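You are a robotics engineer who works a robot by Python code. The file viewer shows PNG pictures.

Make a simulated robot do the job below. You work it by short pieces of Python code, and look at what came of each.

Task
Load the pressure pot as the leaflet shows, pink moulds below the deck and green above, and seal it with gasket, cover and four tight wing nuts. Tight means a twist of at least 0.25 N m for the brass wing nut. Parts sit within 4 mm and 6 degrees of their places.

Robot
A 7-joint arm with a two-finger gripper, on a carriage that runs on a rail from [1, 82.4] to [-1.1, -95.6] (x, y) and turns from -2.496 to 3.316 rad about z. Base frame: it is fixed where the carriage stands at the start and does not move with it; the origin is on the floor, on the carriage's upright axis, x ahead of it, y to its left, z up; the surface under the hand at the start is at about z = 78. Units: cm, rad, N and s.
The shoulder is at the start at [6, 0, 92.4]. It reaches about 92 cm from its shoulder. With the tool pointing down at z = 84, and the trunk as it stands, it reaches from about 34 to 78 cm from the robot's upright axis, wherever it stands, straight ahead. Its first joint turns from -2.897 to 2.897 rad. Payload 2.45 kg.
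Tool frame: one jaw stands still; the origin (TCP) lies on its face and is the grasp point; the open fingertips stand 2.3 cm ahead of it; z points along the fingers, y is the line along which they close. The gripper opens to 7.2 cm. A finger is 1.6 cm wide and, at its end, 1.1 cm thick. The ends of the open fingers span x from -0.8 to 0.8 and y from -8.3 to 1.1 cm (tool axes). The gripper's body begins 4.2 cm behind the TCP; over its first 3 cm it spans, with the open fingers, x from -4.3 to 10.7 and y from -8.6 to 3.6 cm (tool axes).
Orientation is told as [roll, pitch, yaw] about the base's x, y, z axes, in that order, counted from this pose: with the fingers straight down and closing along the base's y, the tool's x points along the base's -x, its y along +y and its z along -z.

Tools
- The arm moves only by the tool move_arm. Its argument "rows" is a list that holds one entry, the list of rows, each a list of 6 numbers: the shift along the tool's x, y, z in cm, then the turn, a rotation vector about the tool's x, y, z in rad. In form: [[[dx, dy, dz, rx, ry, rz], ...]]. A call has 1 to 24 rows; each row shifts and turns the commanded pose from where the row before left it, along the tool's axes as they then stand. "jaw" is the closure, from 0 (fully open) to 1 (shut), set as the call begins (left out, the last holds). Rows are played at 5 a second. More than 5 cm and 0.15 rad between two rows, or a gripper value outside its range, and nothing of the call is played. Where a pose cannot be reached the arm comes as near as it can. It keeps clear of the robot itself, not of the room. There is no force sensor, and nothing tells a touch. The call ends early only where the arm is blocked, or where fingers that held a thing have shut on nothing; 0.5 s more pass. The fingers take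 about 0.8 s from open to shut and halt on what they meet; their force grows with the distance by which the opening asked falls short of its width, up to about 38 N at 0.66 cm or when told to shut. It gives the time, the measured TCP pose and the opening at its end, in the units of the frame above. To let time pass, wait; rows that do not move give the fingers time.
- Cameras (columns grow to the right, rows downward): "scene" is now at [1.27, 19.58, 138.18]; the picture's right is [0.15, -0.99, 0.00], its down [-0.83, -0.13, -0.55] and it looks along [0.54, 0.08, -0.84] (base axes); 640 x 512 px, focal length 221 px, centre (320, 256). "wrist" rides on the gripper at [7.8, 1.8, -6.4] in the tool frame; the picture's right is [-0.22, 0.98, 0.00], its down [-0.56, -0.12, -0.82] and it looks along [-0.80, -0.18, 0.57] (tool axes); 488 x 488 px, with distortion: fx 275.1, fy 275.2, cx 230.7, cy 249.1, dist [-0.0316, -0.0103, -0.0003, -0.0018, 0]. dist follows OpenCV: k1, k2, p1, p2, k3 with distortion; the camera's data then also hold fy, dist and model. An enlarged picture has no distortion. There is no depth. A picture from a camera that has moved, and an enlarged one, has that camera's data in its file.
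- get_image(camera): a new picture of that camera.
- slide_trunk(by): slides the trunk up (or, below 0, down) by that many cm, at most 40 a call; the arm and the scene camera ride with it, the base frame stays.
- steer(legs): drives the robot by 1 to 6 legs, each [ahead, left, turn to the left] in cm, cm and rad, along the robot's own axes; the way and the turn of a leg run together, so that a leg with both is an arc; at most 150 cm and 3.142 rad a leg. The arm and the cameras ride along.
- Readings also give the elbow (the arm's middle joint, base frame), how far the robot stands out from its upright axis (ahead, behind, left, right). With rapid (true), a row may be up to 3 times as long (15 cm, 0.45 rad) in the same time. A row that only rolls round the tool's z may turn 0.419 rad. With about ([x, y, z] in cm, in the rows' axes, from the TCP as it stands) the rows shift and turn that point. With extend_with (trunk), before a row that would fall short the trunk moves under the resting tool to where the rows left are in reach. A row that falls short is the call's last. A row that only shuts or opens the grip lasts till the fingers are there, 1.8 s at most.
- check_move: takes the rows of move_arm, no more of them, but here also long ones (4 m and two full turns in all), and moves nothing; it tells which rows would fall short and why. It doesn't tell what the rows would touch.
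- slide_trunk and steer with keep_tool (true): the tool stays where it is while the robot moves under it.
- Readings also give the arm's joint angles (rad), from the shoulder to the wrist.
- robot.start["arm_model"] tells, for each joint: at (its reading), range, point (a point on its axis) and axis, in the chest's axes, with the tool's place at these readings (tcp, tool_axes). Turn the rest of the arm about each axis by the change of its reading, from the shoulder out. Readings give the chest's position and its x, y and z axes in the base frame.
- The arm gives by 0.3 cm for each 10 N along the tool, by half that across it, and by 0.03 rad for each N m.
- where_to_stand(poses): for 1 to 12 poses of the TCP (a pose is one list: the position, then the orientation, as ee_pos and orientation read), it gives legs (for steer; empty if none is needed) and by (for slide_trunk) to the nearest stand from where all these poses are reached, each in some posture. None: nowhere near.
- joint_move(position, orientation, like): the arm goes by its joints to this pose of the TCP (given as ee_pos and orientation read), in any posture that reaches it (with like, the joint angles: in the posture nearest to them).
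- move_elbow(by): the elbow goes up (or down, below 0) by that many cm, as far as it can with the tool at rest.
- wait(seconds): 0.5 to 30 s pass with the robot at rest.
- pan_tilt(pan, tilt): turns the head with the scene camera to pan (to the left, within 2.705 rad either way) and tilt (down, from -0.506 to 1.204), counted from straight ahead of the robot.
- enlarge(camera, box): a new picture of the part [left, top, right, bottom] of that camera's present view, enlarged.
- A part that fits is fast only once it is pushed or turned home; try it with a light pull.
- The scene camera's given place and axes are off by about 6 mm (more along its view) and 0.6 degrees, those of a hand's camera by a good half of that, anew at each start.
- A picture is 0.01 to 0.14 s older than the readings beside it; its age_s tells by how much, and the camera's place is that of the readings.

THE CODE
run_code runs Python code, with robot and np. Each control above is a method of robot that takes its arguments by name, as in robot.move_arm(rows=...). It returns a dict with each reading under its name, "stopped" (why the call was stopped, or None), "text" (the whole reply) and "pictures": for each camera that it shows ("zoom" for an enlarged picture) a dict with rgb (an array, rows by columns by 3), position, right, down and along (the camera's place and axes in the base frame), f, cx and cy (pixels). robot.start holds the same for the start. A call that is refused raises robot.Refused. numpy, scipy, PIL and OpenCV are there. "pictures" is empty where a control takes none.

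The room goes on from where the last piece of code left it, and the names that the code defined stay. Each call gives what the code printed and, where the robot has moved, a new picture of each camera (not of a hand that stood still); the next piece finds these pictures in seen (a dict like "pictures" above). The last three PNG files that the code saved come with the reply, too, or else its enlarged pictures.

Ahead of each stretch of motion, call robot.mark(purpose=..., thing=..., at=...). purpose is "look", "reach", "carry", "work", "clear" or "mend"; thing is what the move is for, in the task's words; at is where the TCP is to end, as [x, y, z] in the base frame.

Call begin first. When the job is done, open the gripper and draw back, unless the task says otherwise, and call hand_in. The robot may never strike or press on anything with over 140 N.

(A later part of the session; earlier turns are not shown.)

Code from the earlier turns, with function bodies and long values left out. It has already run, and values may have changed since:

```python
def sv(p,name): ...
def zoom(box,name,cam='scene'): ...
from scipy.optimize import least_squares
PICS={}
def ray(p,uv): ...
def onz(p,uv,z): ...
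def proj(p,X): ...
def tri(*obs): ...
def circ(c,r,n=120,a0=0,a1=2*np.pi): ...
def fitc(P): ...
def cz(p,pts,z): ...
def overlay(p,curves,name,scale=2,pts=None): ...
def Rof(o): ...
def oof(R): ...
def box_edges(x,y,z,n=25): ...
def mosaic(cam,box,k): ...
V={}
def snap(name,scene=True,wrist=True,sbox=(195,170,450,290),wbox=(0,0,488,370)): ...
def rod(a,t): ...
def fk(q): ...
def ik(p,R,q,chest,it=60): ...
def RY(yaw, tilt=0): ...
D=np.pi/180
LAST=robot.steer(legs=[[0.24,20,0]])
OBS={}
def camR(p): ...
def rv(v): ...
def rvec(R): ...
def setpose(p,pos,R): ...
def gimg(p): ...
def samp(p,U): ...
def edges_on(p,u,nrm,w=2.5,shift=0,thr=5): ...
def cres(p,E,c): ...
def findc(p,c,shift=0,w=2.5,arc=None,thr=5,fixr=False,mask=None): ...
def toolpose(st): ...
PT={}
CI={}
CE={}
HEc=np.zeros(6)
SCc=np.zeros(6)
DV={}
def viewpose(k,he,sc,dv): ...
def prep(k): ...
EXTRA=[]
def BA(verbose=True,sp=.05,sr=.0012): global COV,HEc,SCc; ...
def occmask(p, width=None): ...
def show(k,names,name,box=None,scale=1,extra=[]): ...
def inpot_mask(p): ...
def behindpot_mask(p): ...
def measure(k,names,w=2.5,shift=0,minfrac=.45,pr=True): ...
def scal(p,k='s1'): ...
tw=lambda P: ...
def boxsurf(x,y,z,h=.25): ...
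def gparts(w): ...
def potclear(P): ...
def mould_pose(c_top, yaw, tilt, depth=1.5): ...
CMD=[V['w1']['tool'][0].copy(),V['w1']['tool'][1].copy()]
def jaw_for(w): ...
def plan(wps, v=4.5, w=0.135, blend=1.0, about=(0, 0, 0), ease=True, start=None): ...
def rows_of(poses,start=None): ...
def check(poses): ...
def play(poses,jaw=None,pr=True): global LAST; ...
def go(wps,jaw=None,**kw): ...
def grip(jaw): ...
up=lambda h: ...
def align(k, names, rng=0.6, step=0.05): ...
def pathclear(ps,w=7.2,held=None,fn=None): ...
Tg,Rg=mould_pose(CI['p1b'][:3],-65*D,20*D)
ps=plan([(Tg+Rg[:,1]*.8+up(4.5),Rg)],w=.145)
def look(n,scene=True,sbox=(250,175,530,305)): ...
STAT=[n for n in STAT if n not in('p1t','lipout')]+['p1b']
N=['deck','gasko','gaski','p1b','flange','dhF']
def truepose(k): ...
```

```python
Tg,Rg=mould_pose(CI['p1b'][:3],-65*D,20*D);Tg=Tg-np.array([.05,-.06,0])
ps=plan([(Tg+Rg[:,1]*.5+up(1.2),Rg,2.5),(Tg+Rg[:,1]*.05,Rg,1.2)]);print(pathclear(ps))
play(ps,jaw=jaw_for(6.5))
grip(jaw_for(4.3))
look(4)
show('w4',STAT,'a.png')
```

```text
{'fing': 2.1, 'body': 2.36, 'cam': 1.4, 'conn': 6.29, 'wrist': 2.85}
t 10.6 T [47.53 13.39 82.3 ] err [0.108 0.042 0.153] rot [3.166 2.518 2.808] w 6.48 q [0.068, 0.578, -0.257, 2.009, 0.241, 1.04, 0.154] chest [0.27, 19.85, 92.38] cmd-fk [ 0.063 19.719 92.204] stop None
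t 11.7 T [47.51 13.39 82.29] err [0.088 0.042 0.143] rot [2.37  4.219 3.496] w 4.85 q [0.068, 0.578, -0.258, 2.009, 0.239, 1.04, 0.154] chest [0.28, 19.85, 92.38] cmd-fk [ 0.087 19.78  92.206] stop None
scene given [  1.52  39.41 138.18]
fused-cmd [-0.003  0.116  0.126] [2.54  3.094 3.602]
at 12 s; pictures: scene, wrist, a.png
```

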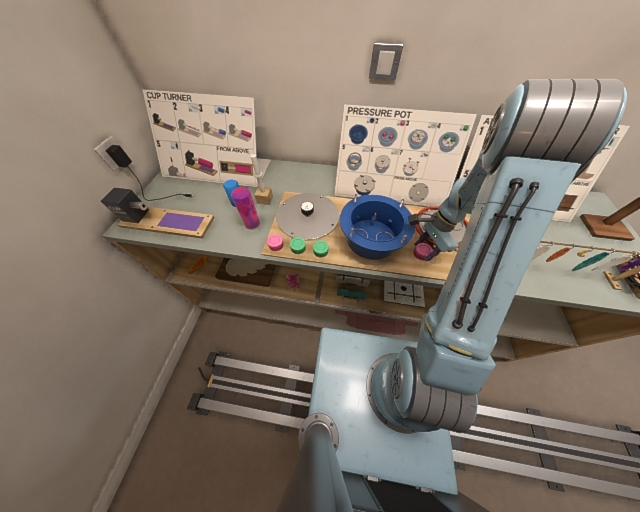

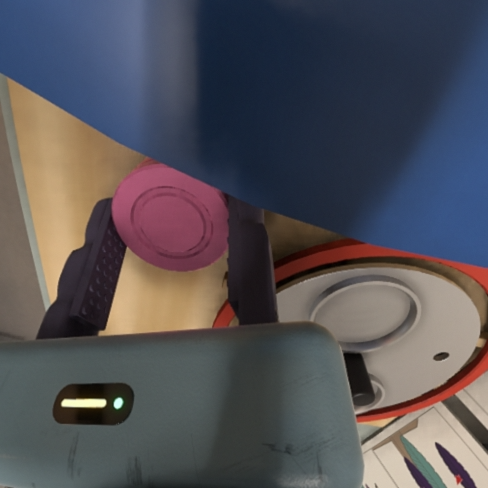

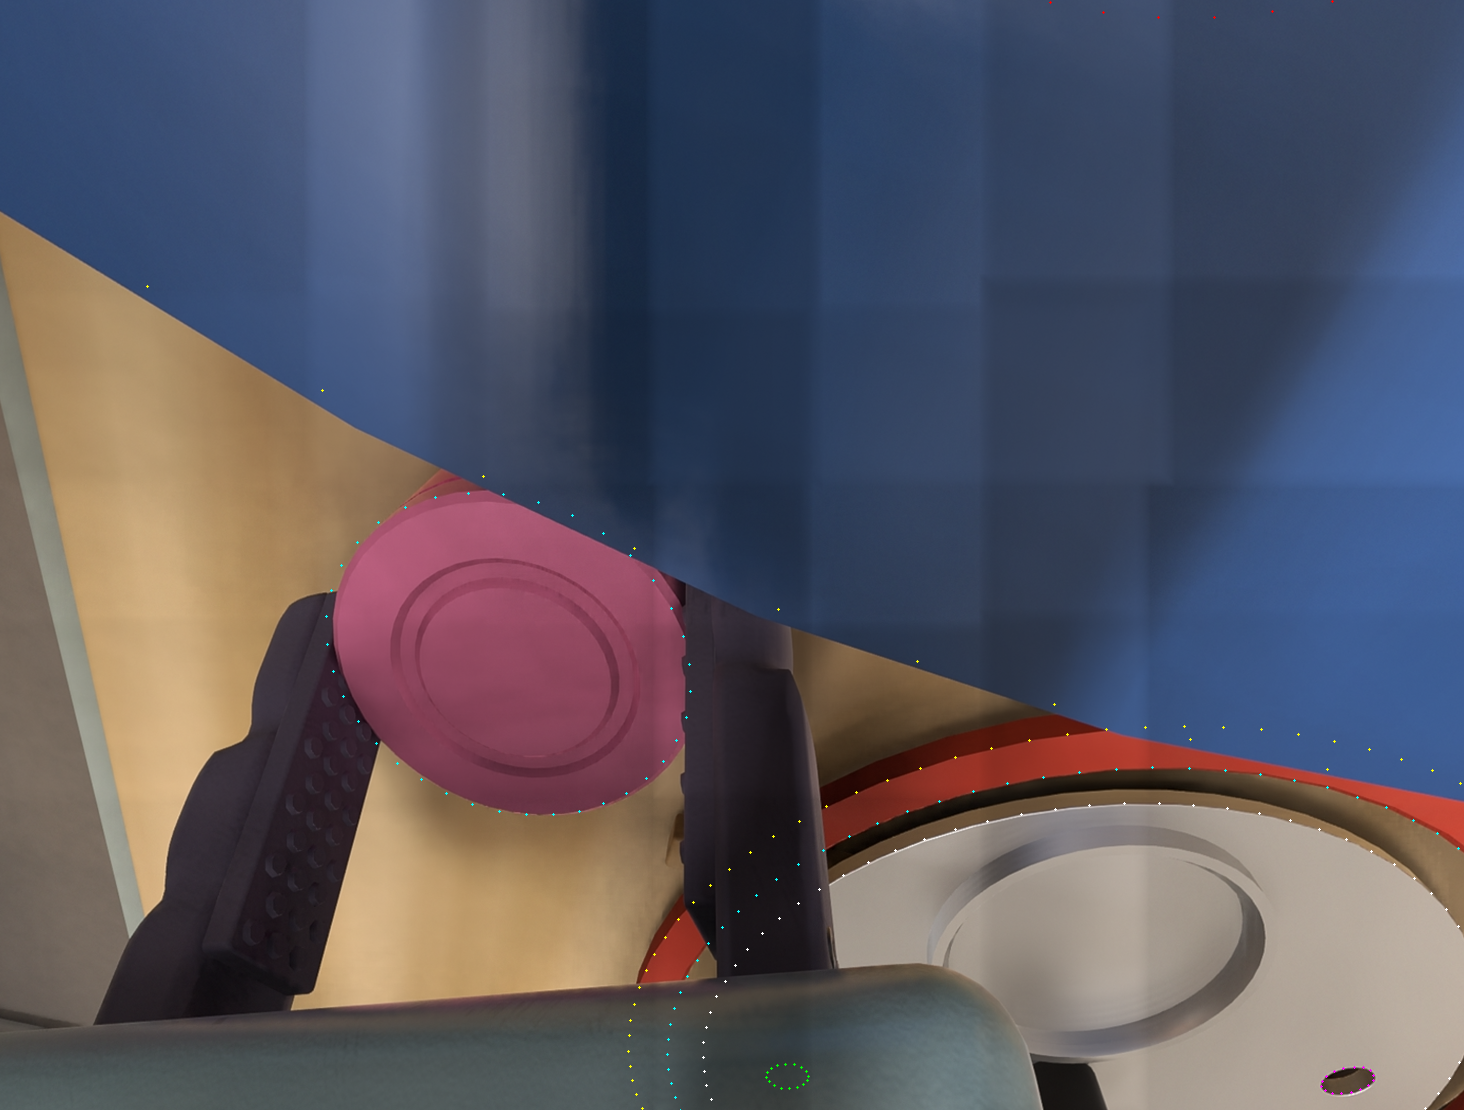

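```python
Tg4,Rg4=V['w4']['tool'];HM=Rg4.T@(CI['p1b'][:3]-Tg4);print('mould top in tool',HM)
def cylpts(c,r,z0,z1): return np.vstack([circ([c[0],c[1],z],rr,40) for z in np.linspace(z0,z1,6) for rr in(r,r/2)])
held=(cylpts(CI['p1b'],2.5,78.85,81.5)-Tg4)@Rg4
Rp=RY(-88*D,20*D);Tp=np.r_[CI['rLo'][:2],82.2]-Rp@HM
ps=plan([(CMD[0]+up(13.8),CMD[1]),(np.r_[Tp[:2],CMD[0][2]+13.8],Rp),(Tp+up(3),Rp,3.5)],blend=1.3)
print(len(ps),pathclear(ps,4.85,held),check(ps))
robot.mark(purpose='carry',thing='pink mould',at=Tp.round(1).tolist())
if min(pathclear(ps,4.85,held).values())>.3:
    play(ps);look(5);show('w5',STAT,'a.png');show('s5',STAT,'b.png')
```

```text
mould top in tool [ 0.046 -2.574  0.86 ]
12 {'fing': 0.99, 'body': 1.99, 'cam': 1.94, 'conn': 2.49, 'wrist': 3.21, 'held': 1.08} every row is in reach
t 14.5 T [51.65 32.83 86.05] err [ 0.233 -0.144  0.057] rot [ 5.032 -2.638  0.857] w 4.85 q [-0.312, 0.517, -0.213, 1.963, 0.456, 0.892, 0.892] chest [0.27, 19.85, 92.38] cmd-fk [-0.094 19.946 92.462] stop None
scene given [  1.51  39.41 138.19]
fused-cmd [ 0.191 -0.096  0.007] [ 5.263 -2.164  2.679]
at 15 s; pictures: scene, wrist, a.png, b.png
```

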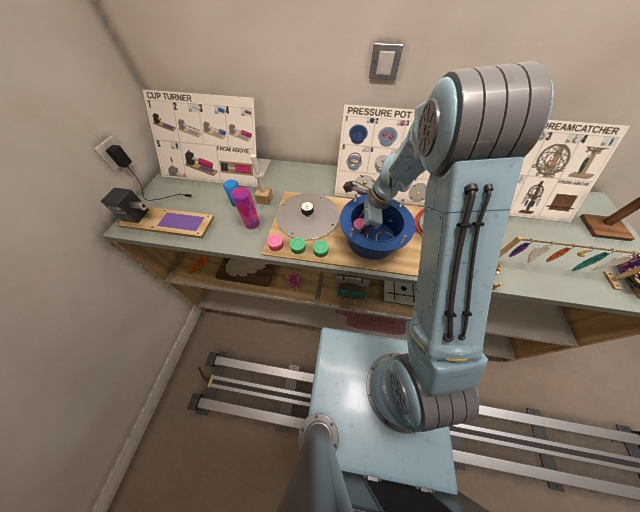

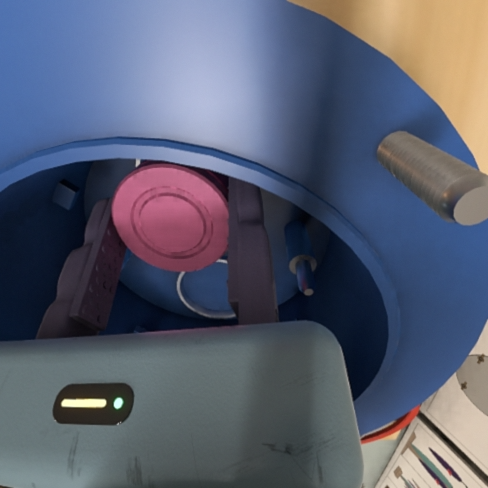

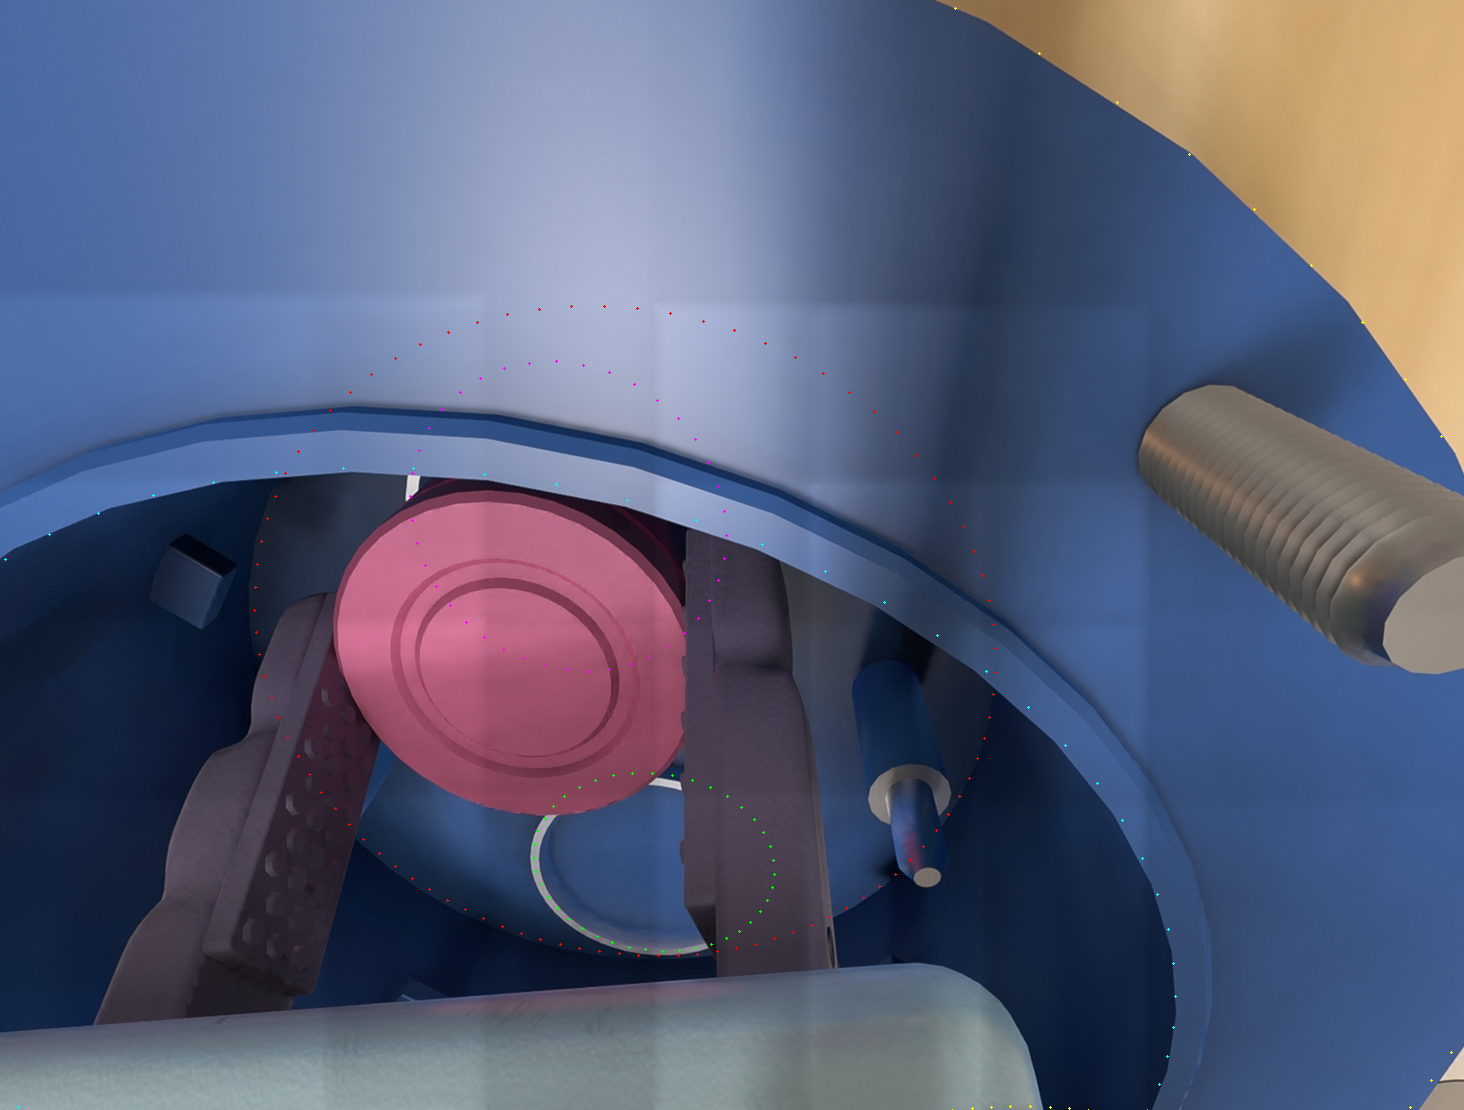

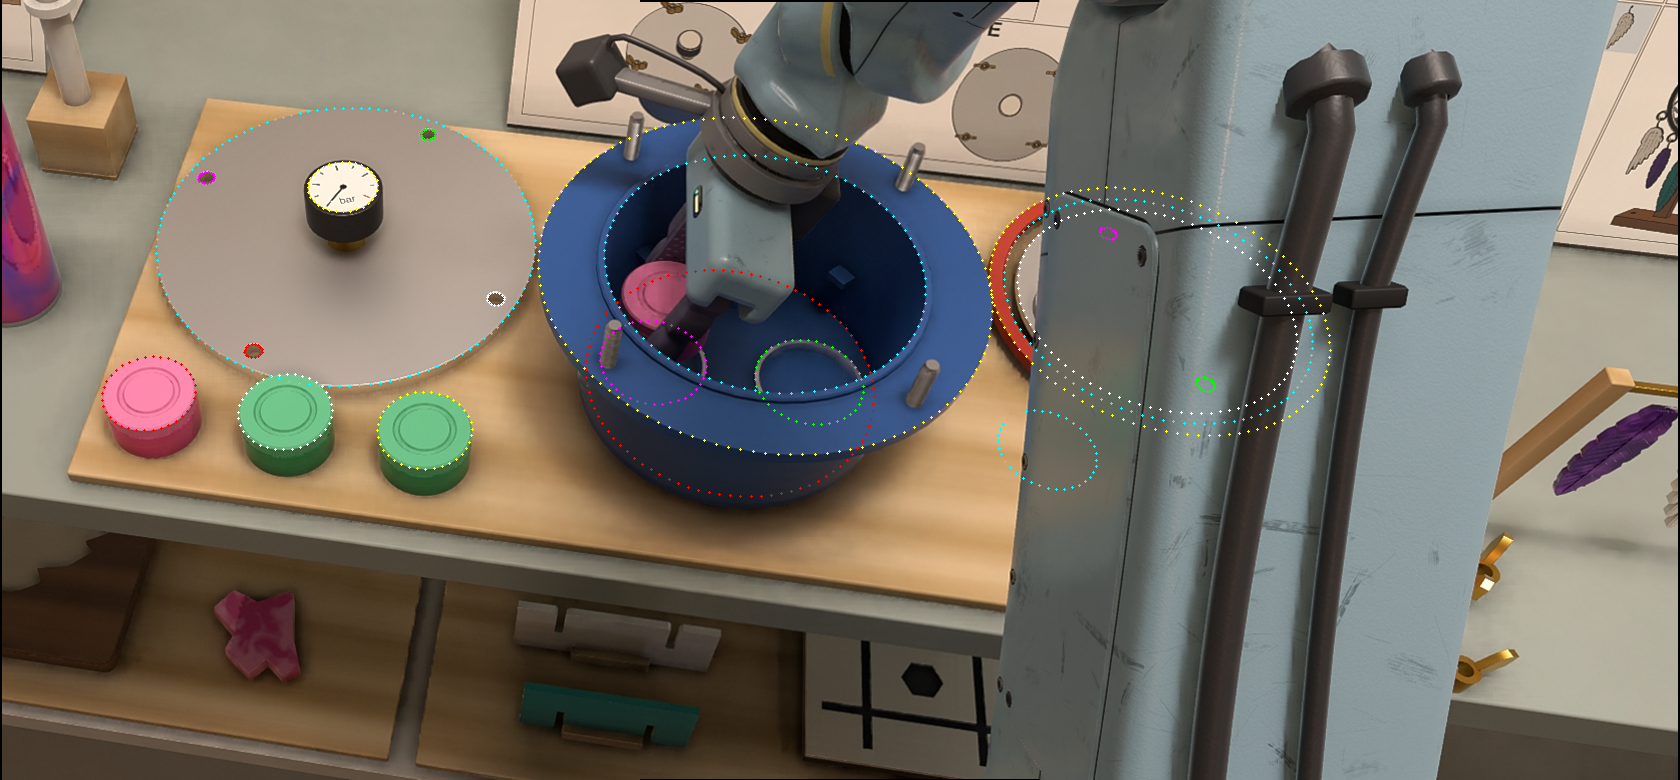

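```python
N=['flange','lipin','rRo','floor']
align('w5',N,.24)
OBS['w5']=dict(pinF=(927,877),shF=(909,795));OBS['s1']['shF']=(744,257);OBS['s0']['shF']=(730,245);OBS['w1']['shF']=(1242,451)
STAT.remove('p1b')
for it in range(2):
    measure('w5',N,w=4,minfrac=.25);BA(0,sp=.06,sr=.0015)
print(DV['w5'],PT['pinF'],PT['shF'],CI['floor'],CI['rLo'],CI['rRo'])
def fit3(k,c,shift=6,w=3,arc=None):
    p=V[k];r=findc(p,c,shift=shift,w=w,thr=2.5,arc=arc);r=findc(p,r['c'],w=2,thr=2.5,arc=arc);return r['c'],round(r['frac'],2),round(r['cov'],2)
# mould bottom edge: scan height
for k in('w2','s2'):
    p=V[k];c=CI['p1b'];az=np.arctan2(*(c[:2]-p['position'][:2])[::-1]);out=[]
    for z in np.arange(78.5,79.4,.04):
        u=proj(p,circ([c[0],c[1],z],2.5,30,az+2.3,az+4));v=proj(p,circ([c[0],c[1],z+.06],2.5,30,az+2.3,az+4));out.append((np.linalg.norm(samp(p,u)-samp(p,v),axis=1).mean(),z+.03))
    print(k,max(out))
T5,R5=truepose('w5');m=T5+R5@HM;print('pred',m,'w',fit3('w5',np.r_[m,2.5]),'s',fit3('s5',np.r_[m,2.5],shift=2,arc=(0,130)))
print('true-cmd',T5-CMD[0],rvec(R5@CMD[1].T)*1e3)
```

```text
w5 align [ 0.06  0.   -0.12] 4.7
w5 lipin:0.62 rRo:0.70 floor:0.88
HE [ 0.111 -0.012 -0.051] [1.241 0.618 0.849] sd [0.057 0.044 0.147] [0.889 0.845 1.78 ]
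SC [-0.689 -0.41   0.19 ] [0.073 1.659 2.756]
bad []
w5 lipin:0.75 rRo:0.70 floor:0.88
HE [ 0.112 -0.013 -0.055] [1.209 0.613 0.834] sd [0.057 0.044 0.147] [0.89  0.846 1.78 ]
SC [-0.689 -0.41   0.194] [0.073 1.658 2.751]
bad []
[ 0.018 -0.008 -0.1   -0.    -0.     0.   ] [54.566 28.852 85.223] [54.573 28.839 83.181] [48.765 28.903 79.61   7.991] [48.803 33.21  80.102  2.961] [48.721 24.597 80.102  2.96 ]
w2 (np.float32(9.546963), np.float64(78.97000000000007))
s2 (np.float32(12.294987), np.float64(78.97000000000007))
pred [49.042 33.115 85.102] w (array([49.173, 33.107, 85.102,  2.512]), np.float64(0.95), np.float64(0.57)) s (array([49.247, 33.084, 85.102,  2.543]), np.float64(1.0), np.float64(1.0))
true-cmd [ 0.208 -0.103 -0.093] [ 4.929 -2.31   2.696]
at 15 s; pictures: none, as the robot has not moved
```

```python
CMD[:]=[T5.copy(),R5.copy()]
d=np.array([-.36,.1,0])
go([(T5+d+up(-1.5),R5,1.5),(T5+d+up(-3.02),R5,.8)])
look(6);sv(V['w6'],'a.png');show('s6',STAT,'b.png',(500,60,1020,480),2,extra=[circ([48.8,33.21,82.11],2.5,40)])
```

```text
t 15.6 T [51.2  32.92 83.24] err [-0.065 -0.051  0.361] rot [ 2.927  4.474 -0.101] w 4.85 q [-0.295, 0.559, -0.187, 1.995, 0.525, 0.82, 0.853] chest [0.27, 19.83, 92.4] cmd-fk [ 0.186 19.868 92.06 ] stop None
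scene given [  1.52  39.38 138.21]
fused-cmd [-0.11   0.013  0.362] [2.844 4.772 1.023]
at 16 s; pictures: scene, wrist, a.png, b.png
```

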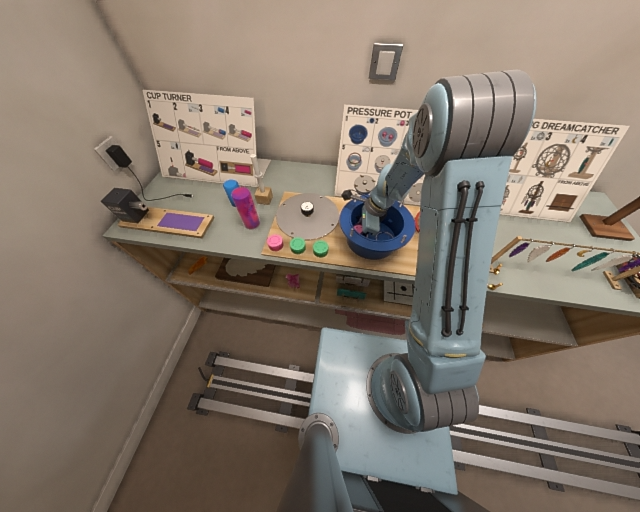

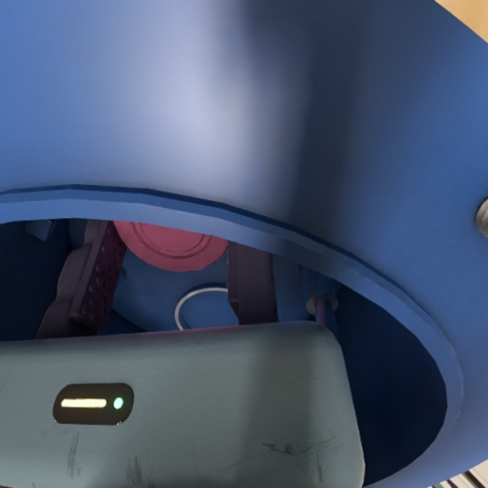

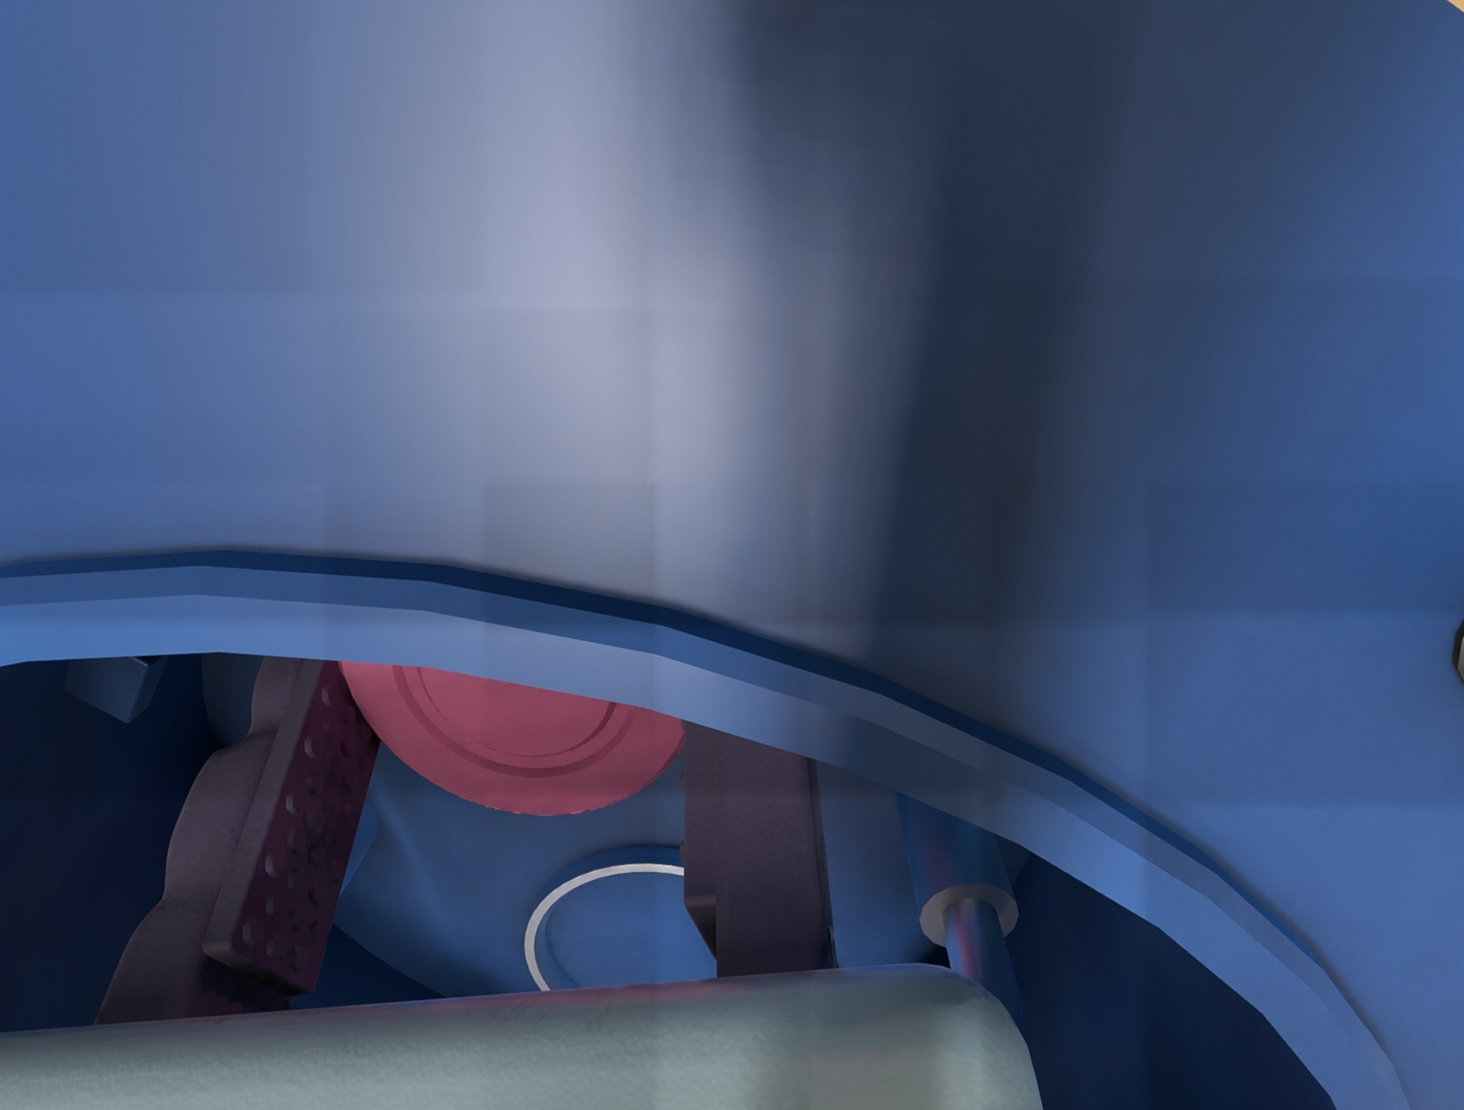

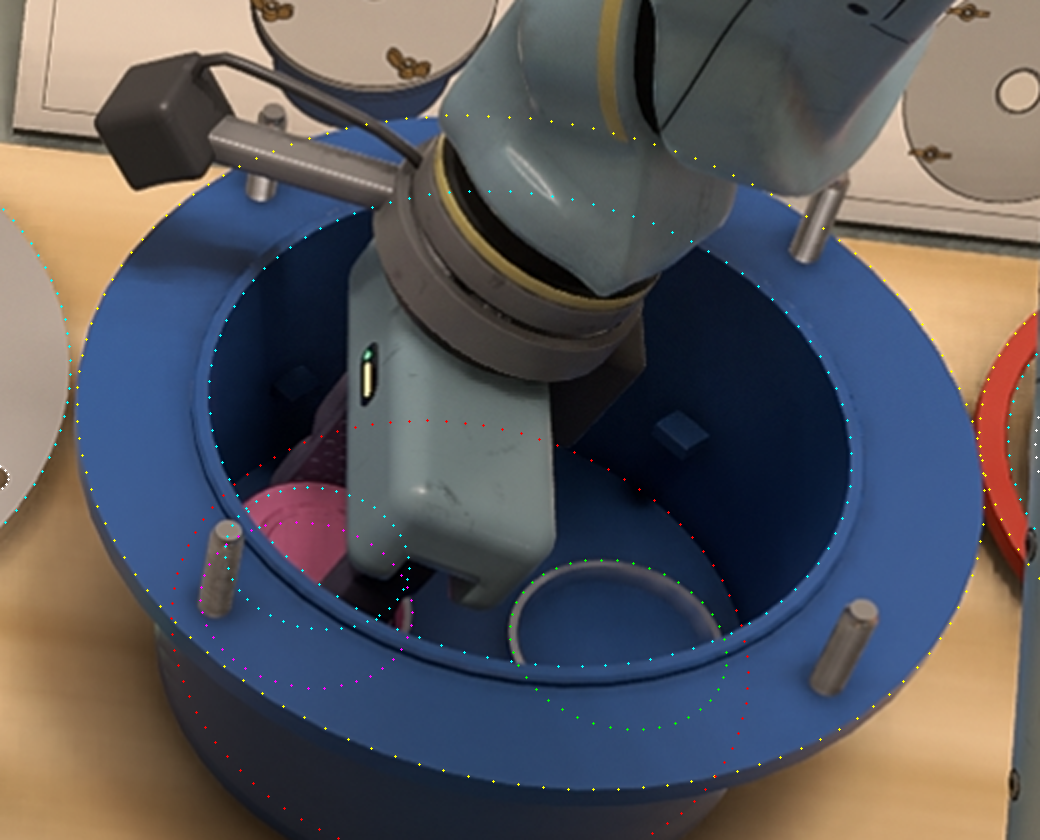

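```python
def locate(k,names,pts=None,rng=.24,w=4,minfrac=.25,doalign=True,sr=.0015):
    p=V[k];pts=pts or {}
    if doalign and names:align(k,names,rng)
    for it in range(3):
        if names and (it or doalign or not pts):measure(k,names,w=w if it<2 else 2.5,minfrac=minfrac,pr=it==2)
        def f(dv):
            q={a:p[a] for a in('f','cx','cy')};setpose(q,*viewpose(k,HEc,SCc,dv))
            r=[dv/([.08]*3+[sr]*3)]+[cres(q,E,CI[n])/(.5*np.sqrt(max(len(E)/10,1))) for (kk,n),E in CE.items() if kk==k]+[(proj(q,PT[n])-uv)/1.5 for n,uv in pts.items()]
            return np.concatenate(r)
        s=least_squares(f,DV[k],loss='soft_l1',f_scale=1.5,x_scale=[.05]*3+[.001]*3);DV[k]=s.x;prep(k)
    if pts:OBS.setdefault(k,{}).update(pts);print({n:proj(p,PT[n])-uv for n,uv in pts.items()})
    T,R=truepose(k);print(k,'dv',DV[k][:3],DV[k][3:]*1e3,'cost',round(s.cost,1),'true',T,'true-cmd',T-CMD[0],rvec(R@CMD[1].T)*1e3);return T,R
T6,R6=locate('w6',['lipin','rRo','floor'],dict(shF=(969,916)))
print('mould',T6+R6@(R5.T@(np.array([49.16,33.11,85.12])-T5)))
Rc=rv(np.array([0,0,-.0034]))
for k in V:
    if k[0]=='w' and k!='w0' and k!='w4':
        x,Rf,_,_=fk(V[k]['st']['joint angles']);T,R=truepose(k);print(k,'true-fk',T-Rc@x,rvec(R@(Rc@Rf).T)*1e3,V[k]['st']['chest position'])
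print({k:round(float(potclear(P@R6.T+T6).min()),2) for k,P in gparts(4.85).items()})
show('w6',STAT,'a.png')
```

```text
w6 align [ 0.    0.04 -0.04] 3.7
w6 lipin:0.67 rRo:1.00
{'shF': array([-0.961, -0.015])}
w6 dv [-0.008  0.035 -0.053] [-0.494  0.271  0.092] cost 2.0 true [51.147 33.018 83.188] true-cmd [-0.118  0.048  0.309] [2.35  5.044 1.113]
mould [48.678 33.257 82.422]
w1 true-fk [ 0.129 19.81  92.37 ] [0.795 1.45  1.488] [0.38, 19.67, 92.44]
w2 true-fk [ 0.142 19.881 92.347] [-1.165  2.047 -1.104] [0.27, 19.85, 92.38]
w3 true-fk [ 0.083 19.88  92.335] [0.108 0.2   3.099] [0.28, 19.85, 92.38]
w5 true-fk [ 0.115 19.843 92.368] [-0.151 -1.311 -1.124] [0.27, 19.85, 92.38]
w6 true-fk [ 0.068 19.916 92.369] [ 1.99   0.851 -0.542] [0.27, 19.83, 92.4]
{'fing': 0.7, 'body': 0.67, 'cam': 2.39, 'conn': 1.2, 'wrist': 1.46}
at 16 s; pictures: a.png
```

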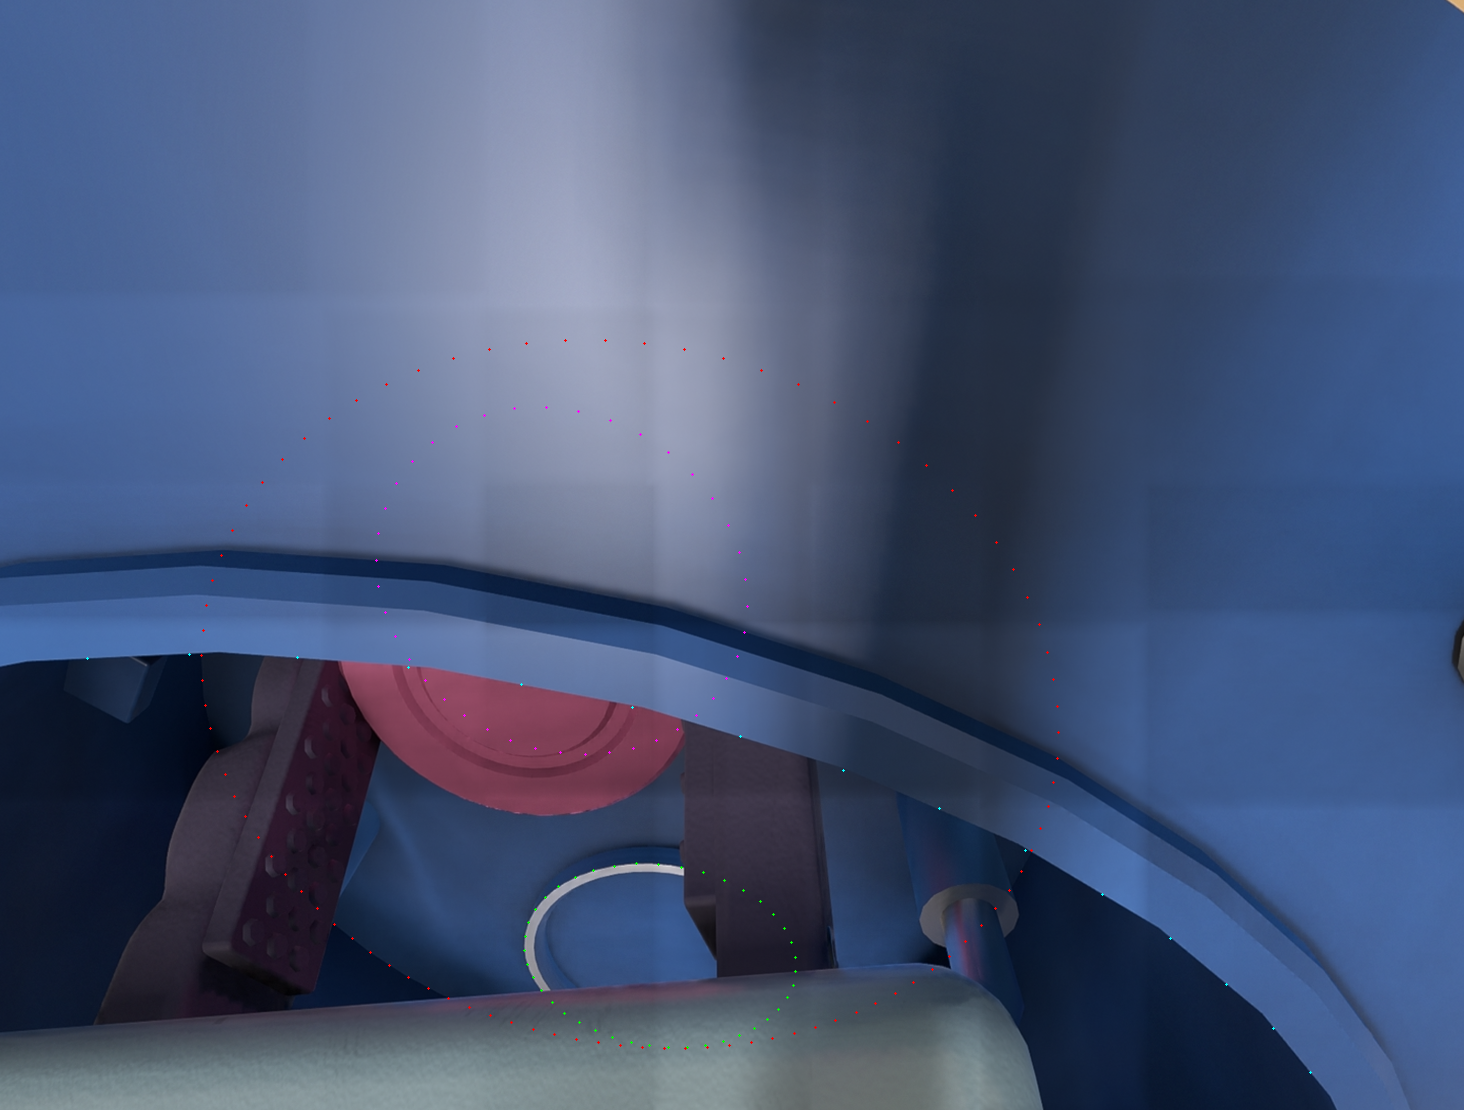

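```python
CH=np.array([.10,19.88,92.355]);RCH=rv(np.array([.0003,.0006,.0003]))
def fkpose(st=None):
    x,Rf,_,_=fk((st or LAST)['joint angles']);return Rc@x+CH,RCH@Rc@Rf
def rep():
    T,R=fkpose();print('  fk',T,'fk-cmd',T-CMD[0],rvec(R@CMD[1].T)*1e3);return T,R
go([(CMD[0]+[.1,-.03,-.33],CMD[1])],ease=False);T,R=rep()
print('mould',T+R@(R5.T@(np.array([49.16,33.11,85.12])-T5)))
```

```text
t 16.1 T [51.15 32.94 83.09] err [-0.215 -0.001  0.541] rot [-0.112  5.301  2.24 ] w 4.85 q [-0.297, 0.562, -0.187, 1.995, 0.527, 0.817, 0.855] chest [0.24, 19.83, 92.39] cmd-fk [ 0.292 19.764 91.875] stop None
  fk [51.174 33.056 83.029] fk-cmd [-0.192  0.116  0.48 ] [-0.717  5.925  1.157]
mould [48.703 33.292 82.264]
at 16 s; pictures: scene, wrist
```

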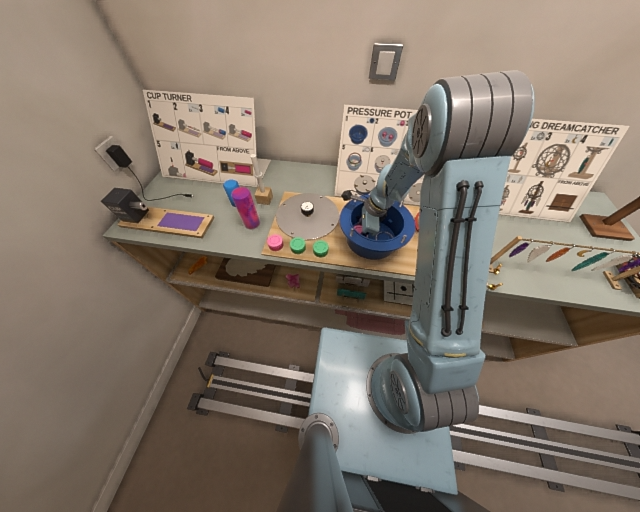

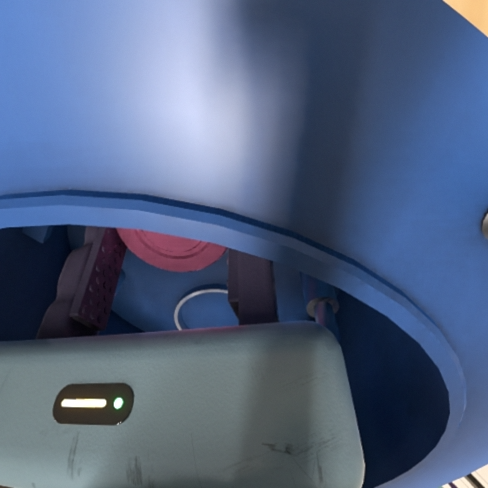

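```python
robot.mark(purpose='clear',thing='pink mould',at=[51.5,33,95.5])
grip(jaw_for(5.7));rep()
s0=scal(PICS['s0'],'s0');s1=scal(robot.get_image(camera='scene')['pictures']['scene'],'s2')
print('tumbler top',tri((s0,(182,187)),(s1,(242,195))),'base',onz(s0,(201,214),78),onz(s1,(251,222),78))
print('blue top',tri((s0,(180,178)),(s1,(230,185))))
z=zoom([205,140,305,240],'a.png')
z=zoom([335,190,425,262],'b.png')
```

```text
t 16.8 T [51.32 33.02 82.7 ] err [-0.045  0.079  0.151] rot [ 1.288 -4.969 -0.576] w 5.63 q [-0.291, 0.565, -0.18, 2.004, 0.548, 0.794, 0.843] chest [0.29, 19.86, 92.36] cmd-fk [ 0.302 19.821 92.22 ] stop None
  fk [51.163 33.    82.684] fk-cmd [-0.202  0.059  0.135] [ 0.191 -4.02  -0.367]
tumbler top (array([49.019, 70.453, 92.404]), [0.083, 0.083]) base [51.3   72.122 78.   ] [50.722 72.097 78.   ]
blue top (array([60.867, 81.415, 85.42 ]), [0.163, 0.163])
at 17 s; pictures: scene, wrist, a.png, b.png
```

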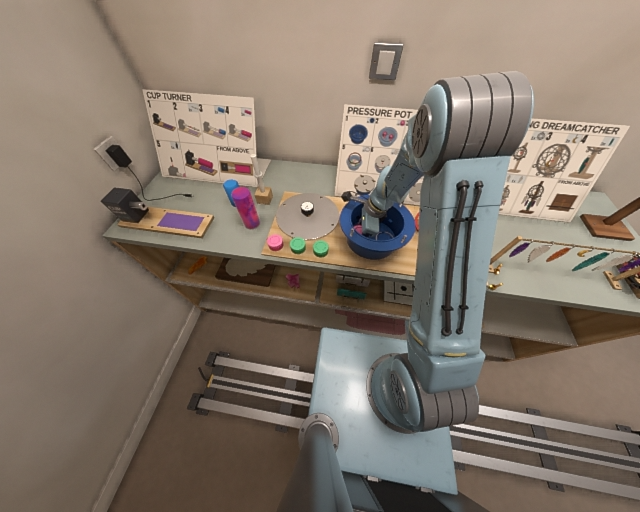

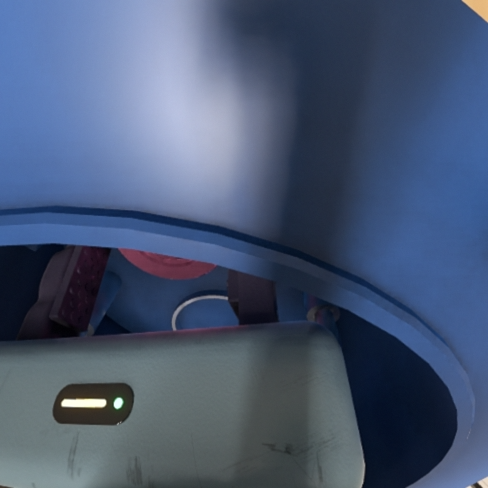

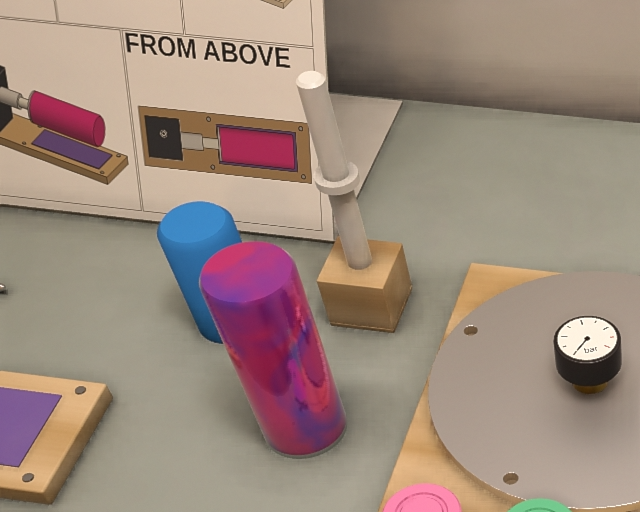

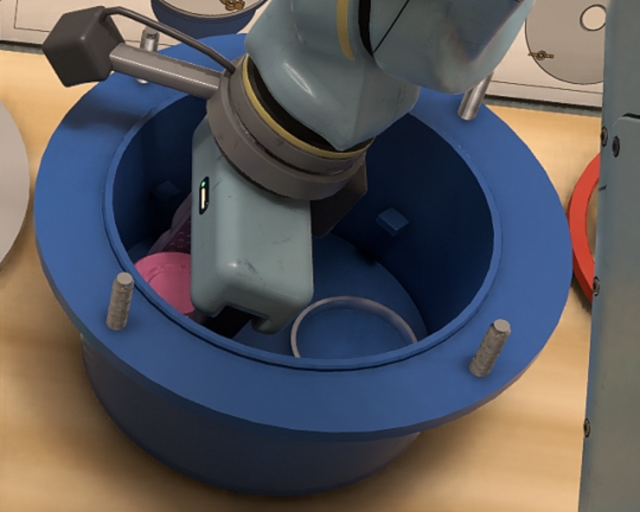

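```python
PC=CI['flange'][:2].copy()
OBST=dict(tumbler=(50.5,71.8,3.8,93),rod=(64,71,3,95),gauge=(56.13,52.05,2.3,83.7),g1=(41.22,45,2.5,81.5),g2=(41.3,52.5,2.5,81.5),rackpost=(45,-8.05,.8,91.8),handle=(57.4,4.8,.8,82.9))
def allclear(P):
    d=potclear(P)
    for x,y,r,z in OBST.values():
        dr=np.hypot(P[:,0]-x,P[:,1]-y)-r;dz=P[:,2]-z;d=np.minimum(d,np.where((dr<0)&(dz<0),np.maximum(dr,dz),np.hypot(np.maximum(dr,0),np.maximum(dz,0))))
    d=np.minimum(d,np.linalg.norm(np.c_[np.maximum(abs(P[:,0]-45)-.7,0),np.maximum(P[:,1]+8,0),np.maximum(abs(P[:,2]-87.4)-4.4,0)],axis=1))
    return np.minimum(d,69.5+np.maximum(P[:,2]-78,0)*.25-P[:,0])
CMD[0]=CMD[0]+np.array([-.15,.05,.12])
Tg,Rg=mould_pose(CI['p2t'][:3],-50*D,20*D)
A=CMD[0]+CMD[1][:,1]*.3
ps=plan([(A+up(.4),CMD[1],.8),(A+up(3),CMD[1],3),(A+up(12.5),CMD[1]),(np.r_[Tg[:2]+[0,-7],94],RY(-56*D,20*D)),(Tg+Rg[:,1]*.7+up(4.5),Rg)],blend=1.3)
print(len(ps),pathclear(ps,5.7,fn=allclear),check(ps),{k:round(float(allclear(P@Rg.T+Tg).min()),2) for k,P in gparts(6.5).items()})
```

```text
13 {'fing': 0.05, 'body': 0.54, 'cam': 2.13, 'conn': 0.86, 'wrist': 1.17} every row is in reach {'fing': 1.83, 'body': 3.94, 'cam': 5.0, 'conn': 4.26, 'wrist': 5.48}
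at 17 s; pictures: scene, wrist
```

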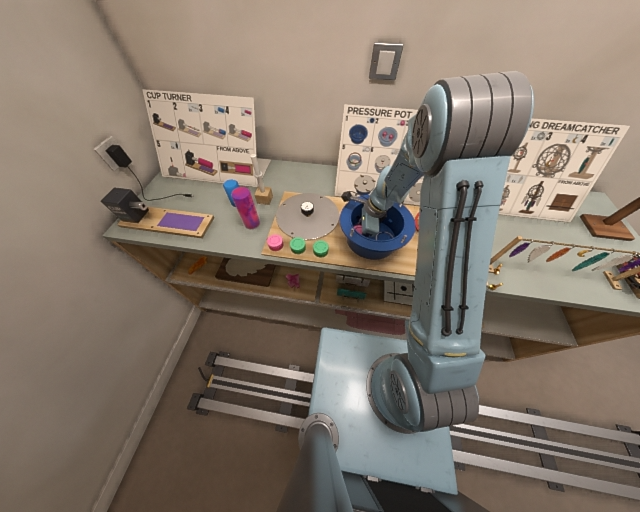

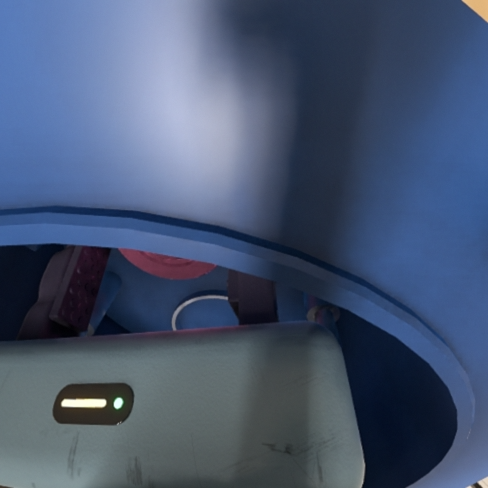

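```python
F=gparts(5.7)['fing'];cl=[round(float(allclear(F@R.T+T).min()),2) for T,R in ps];print(cl)
save=list(CMD);CMD[:]=ps[3];pc=pathclear(ps[4:],5.7,fn=allclear);CMD[:]=save;print(pc)
if min(pc.values())>.6:
    robot.mark(purpose='reach',thing='pink mould',at=Tg.round(1).tolist())
    play(ps);rep();look(7);show('w7',STAT,'a.png');show('s7',STAT,'b.png',(60,60,1020,520),1.5,extra=[circ([48.8,33.21,82.11],2.5,40)])
```

```text
[0.17, 0.35, 1.11, 2.74, 2.75, 1.97, 4.52, 7.28, 10.29, 9.3, 6.65, 4.37, 3.98]
{'fing': 1.82, 'body': 5.0, 'cam': 4.8, 'conn': 7.4, 'wrist': 4.95}
t 20.4 T [44.26 61.72 86.65] err [ 0.139  0.048 -0.032] rot [-2.509 -3.335  0.325] w 5.63 q [-0.738, 0.686, -0.016, 1.574, 0.161, 1.079, 1.023] chest [0.28, 19.85, 92.38] cmd-fk [ 0.007 19.774 92.441] stop None
  fk [44.214 61.778 86.596] fk-cmd [ 0.093  0.106 -0.086] [-1.437 -2.899 -2.315]
scene given [  1.52  39.4  138.19]
fused-cmd [ 0.045  0.123 -0.064] [-1.596 -3.624  1.334]
at 20 s; pictures: scene, wrist, a.png, b.png
```

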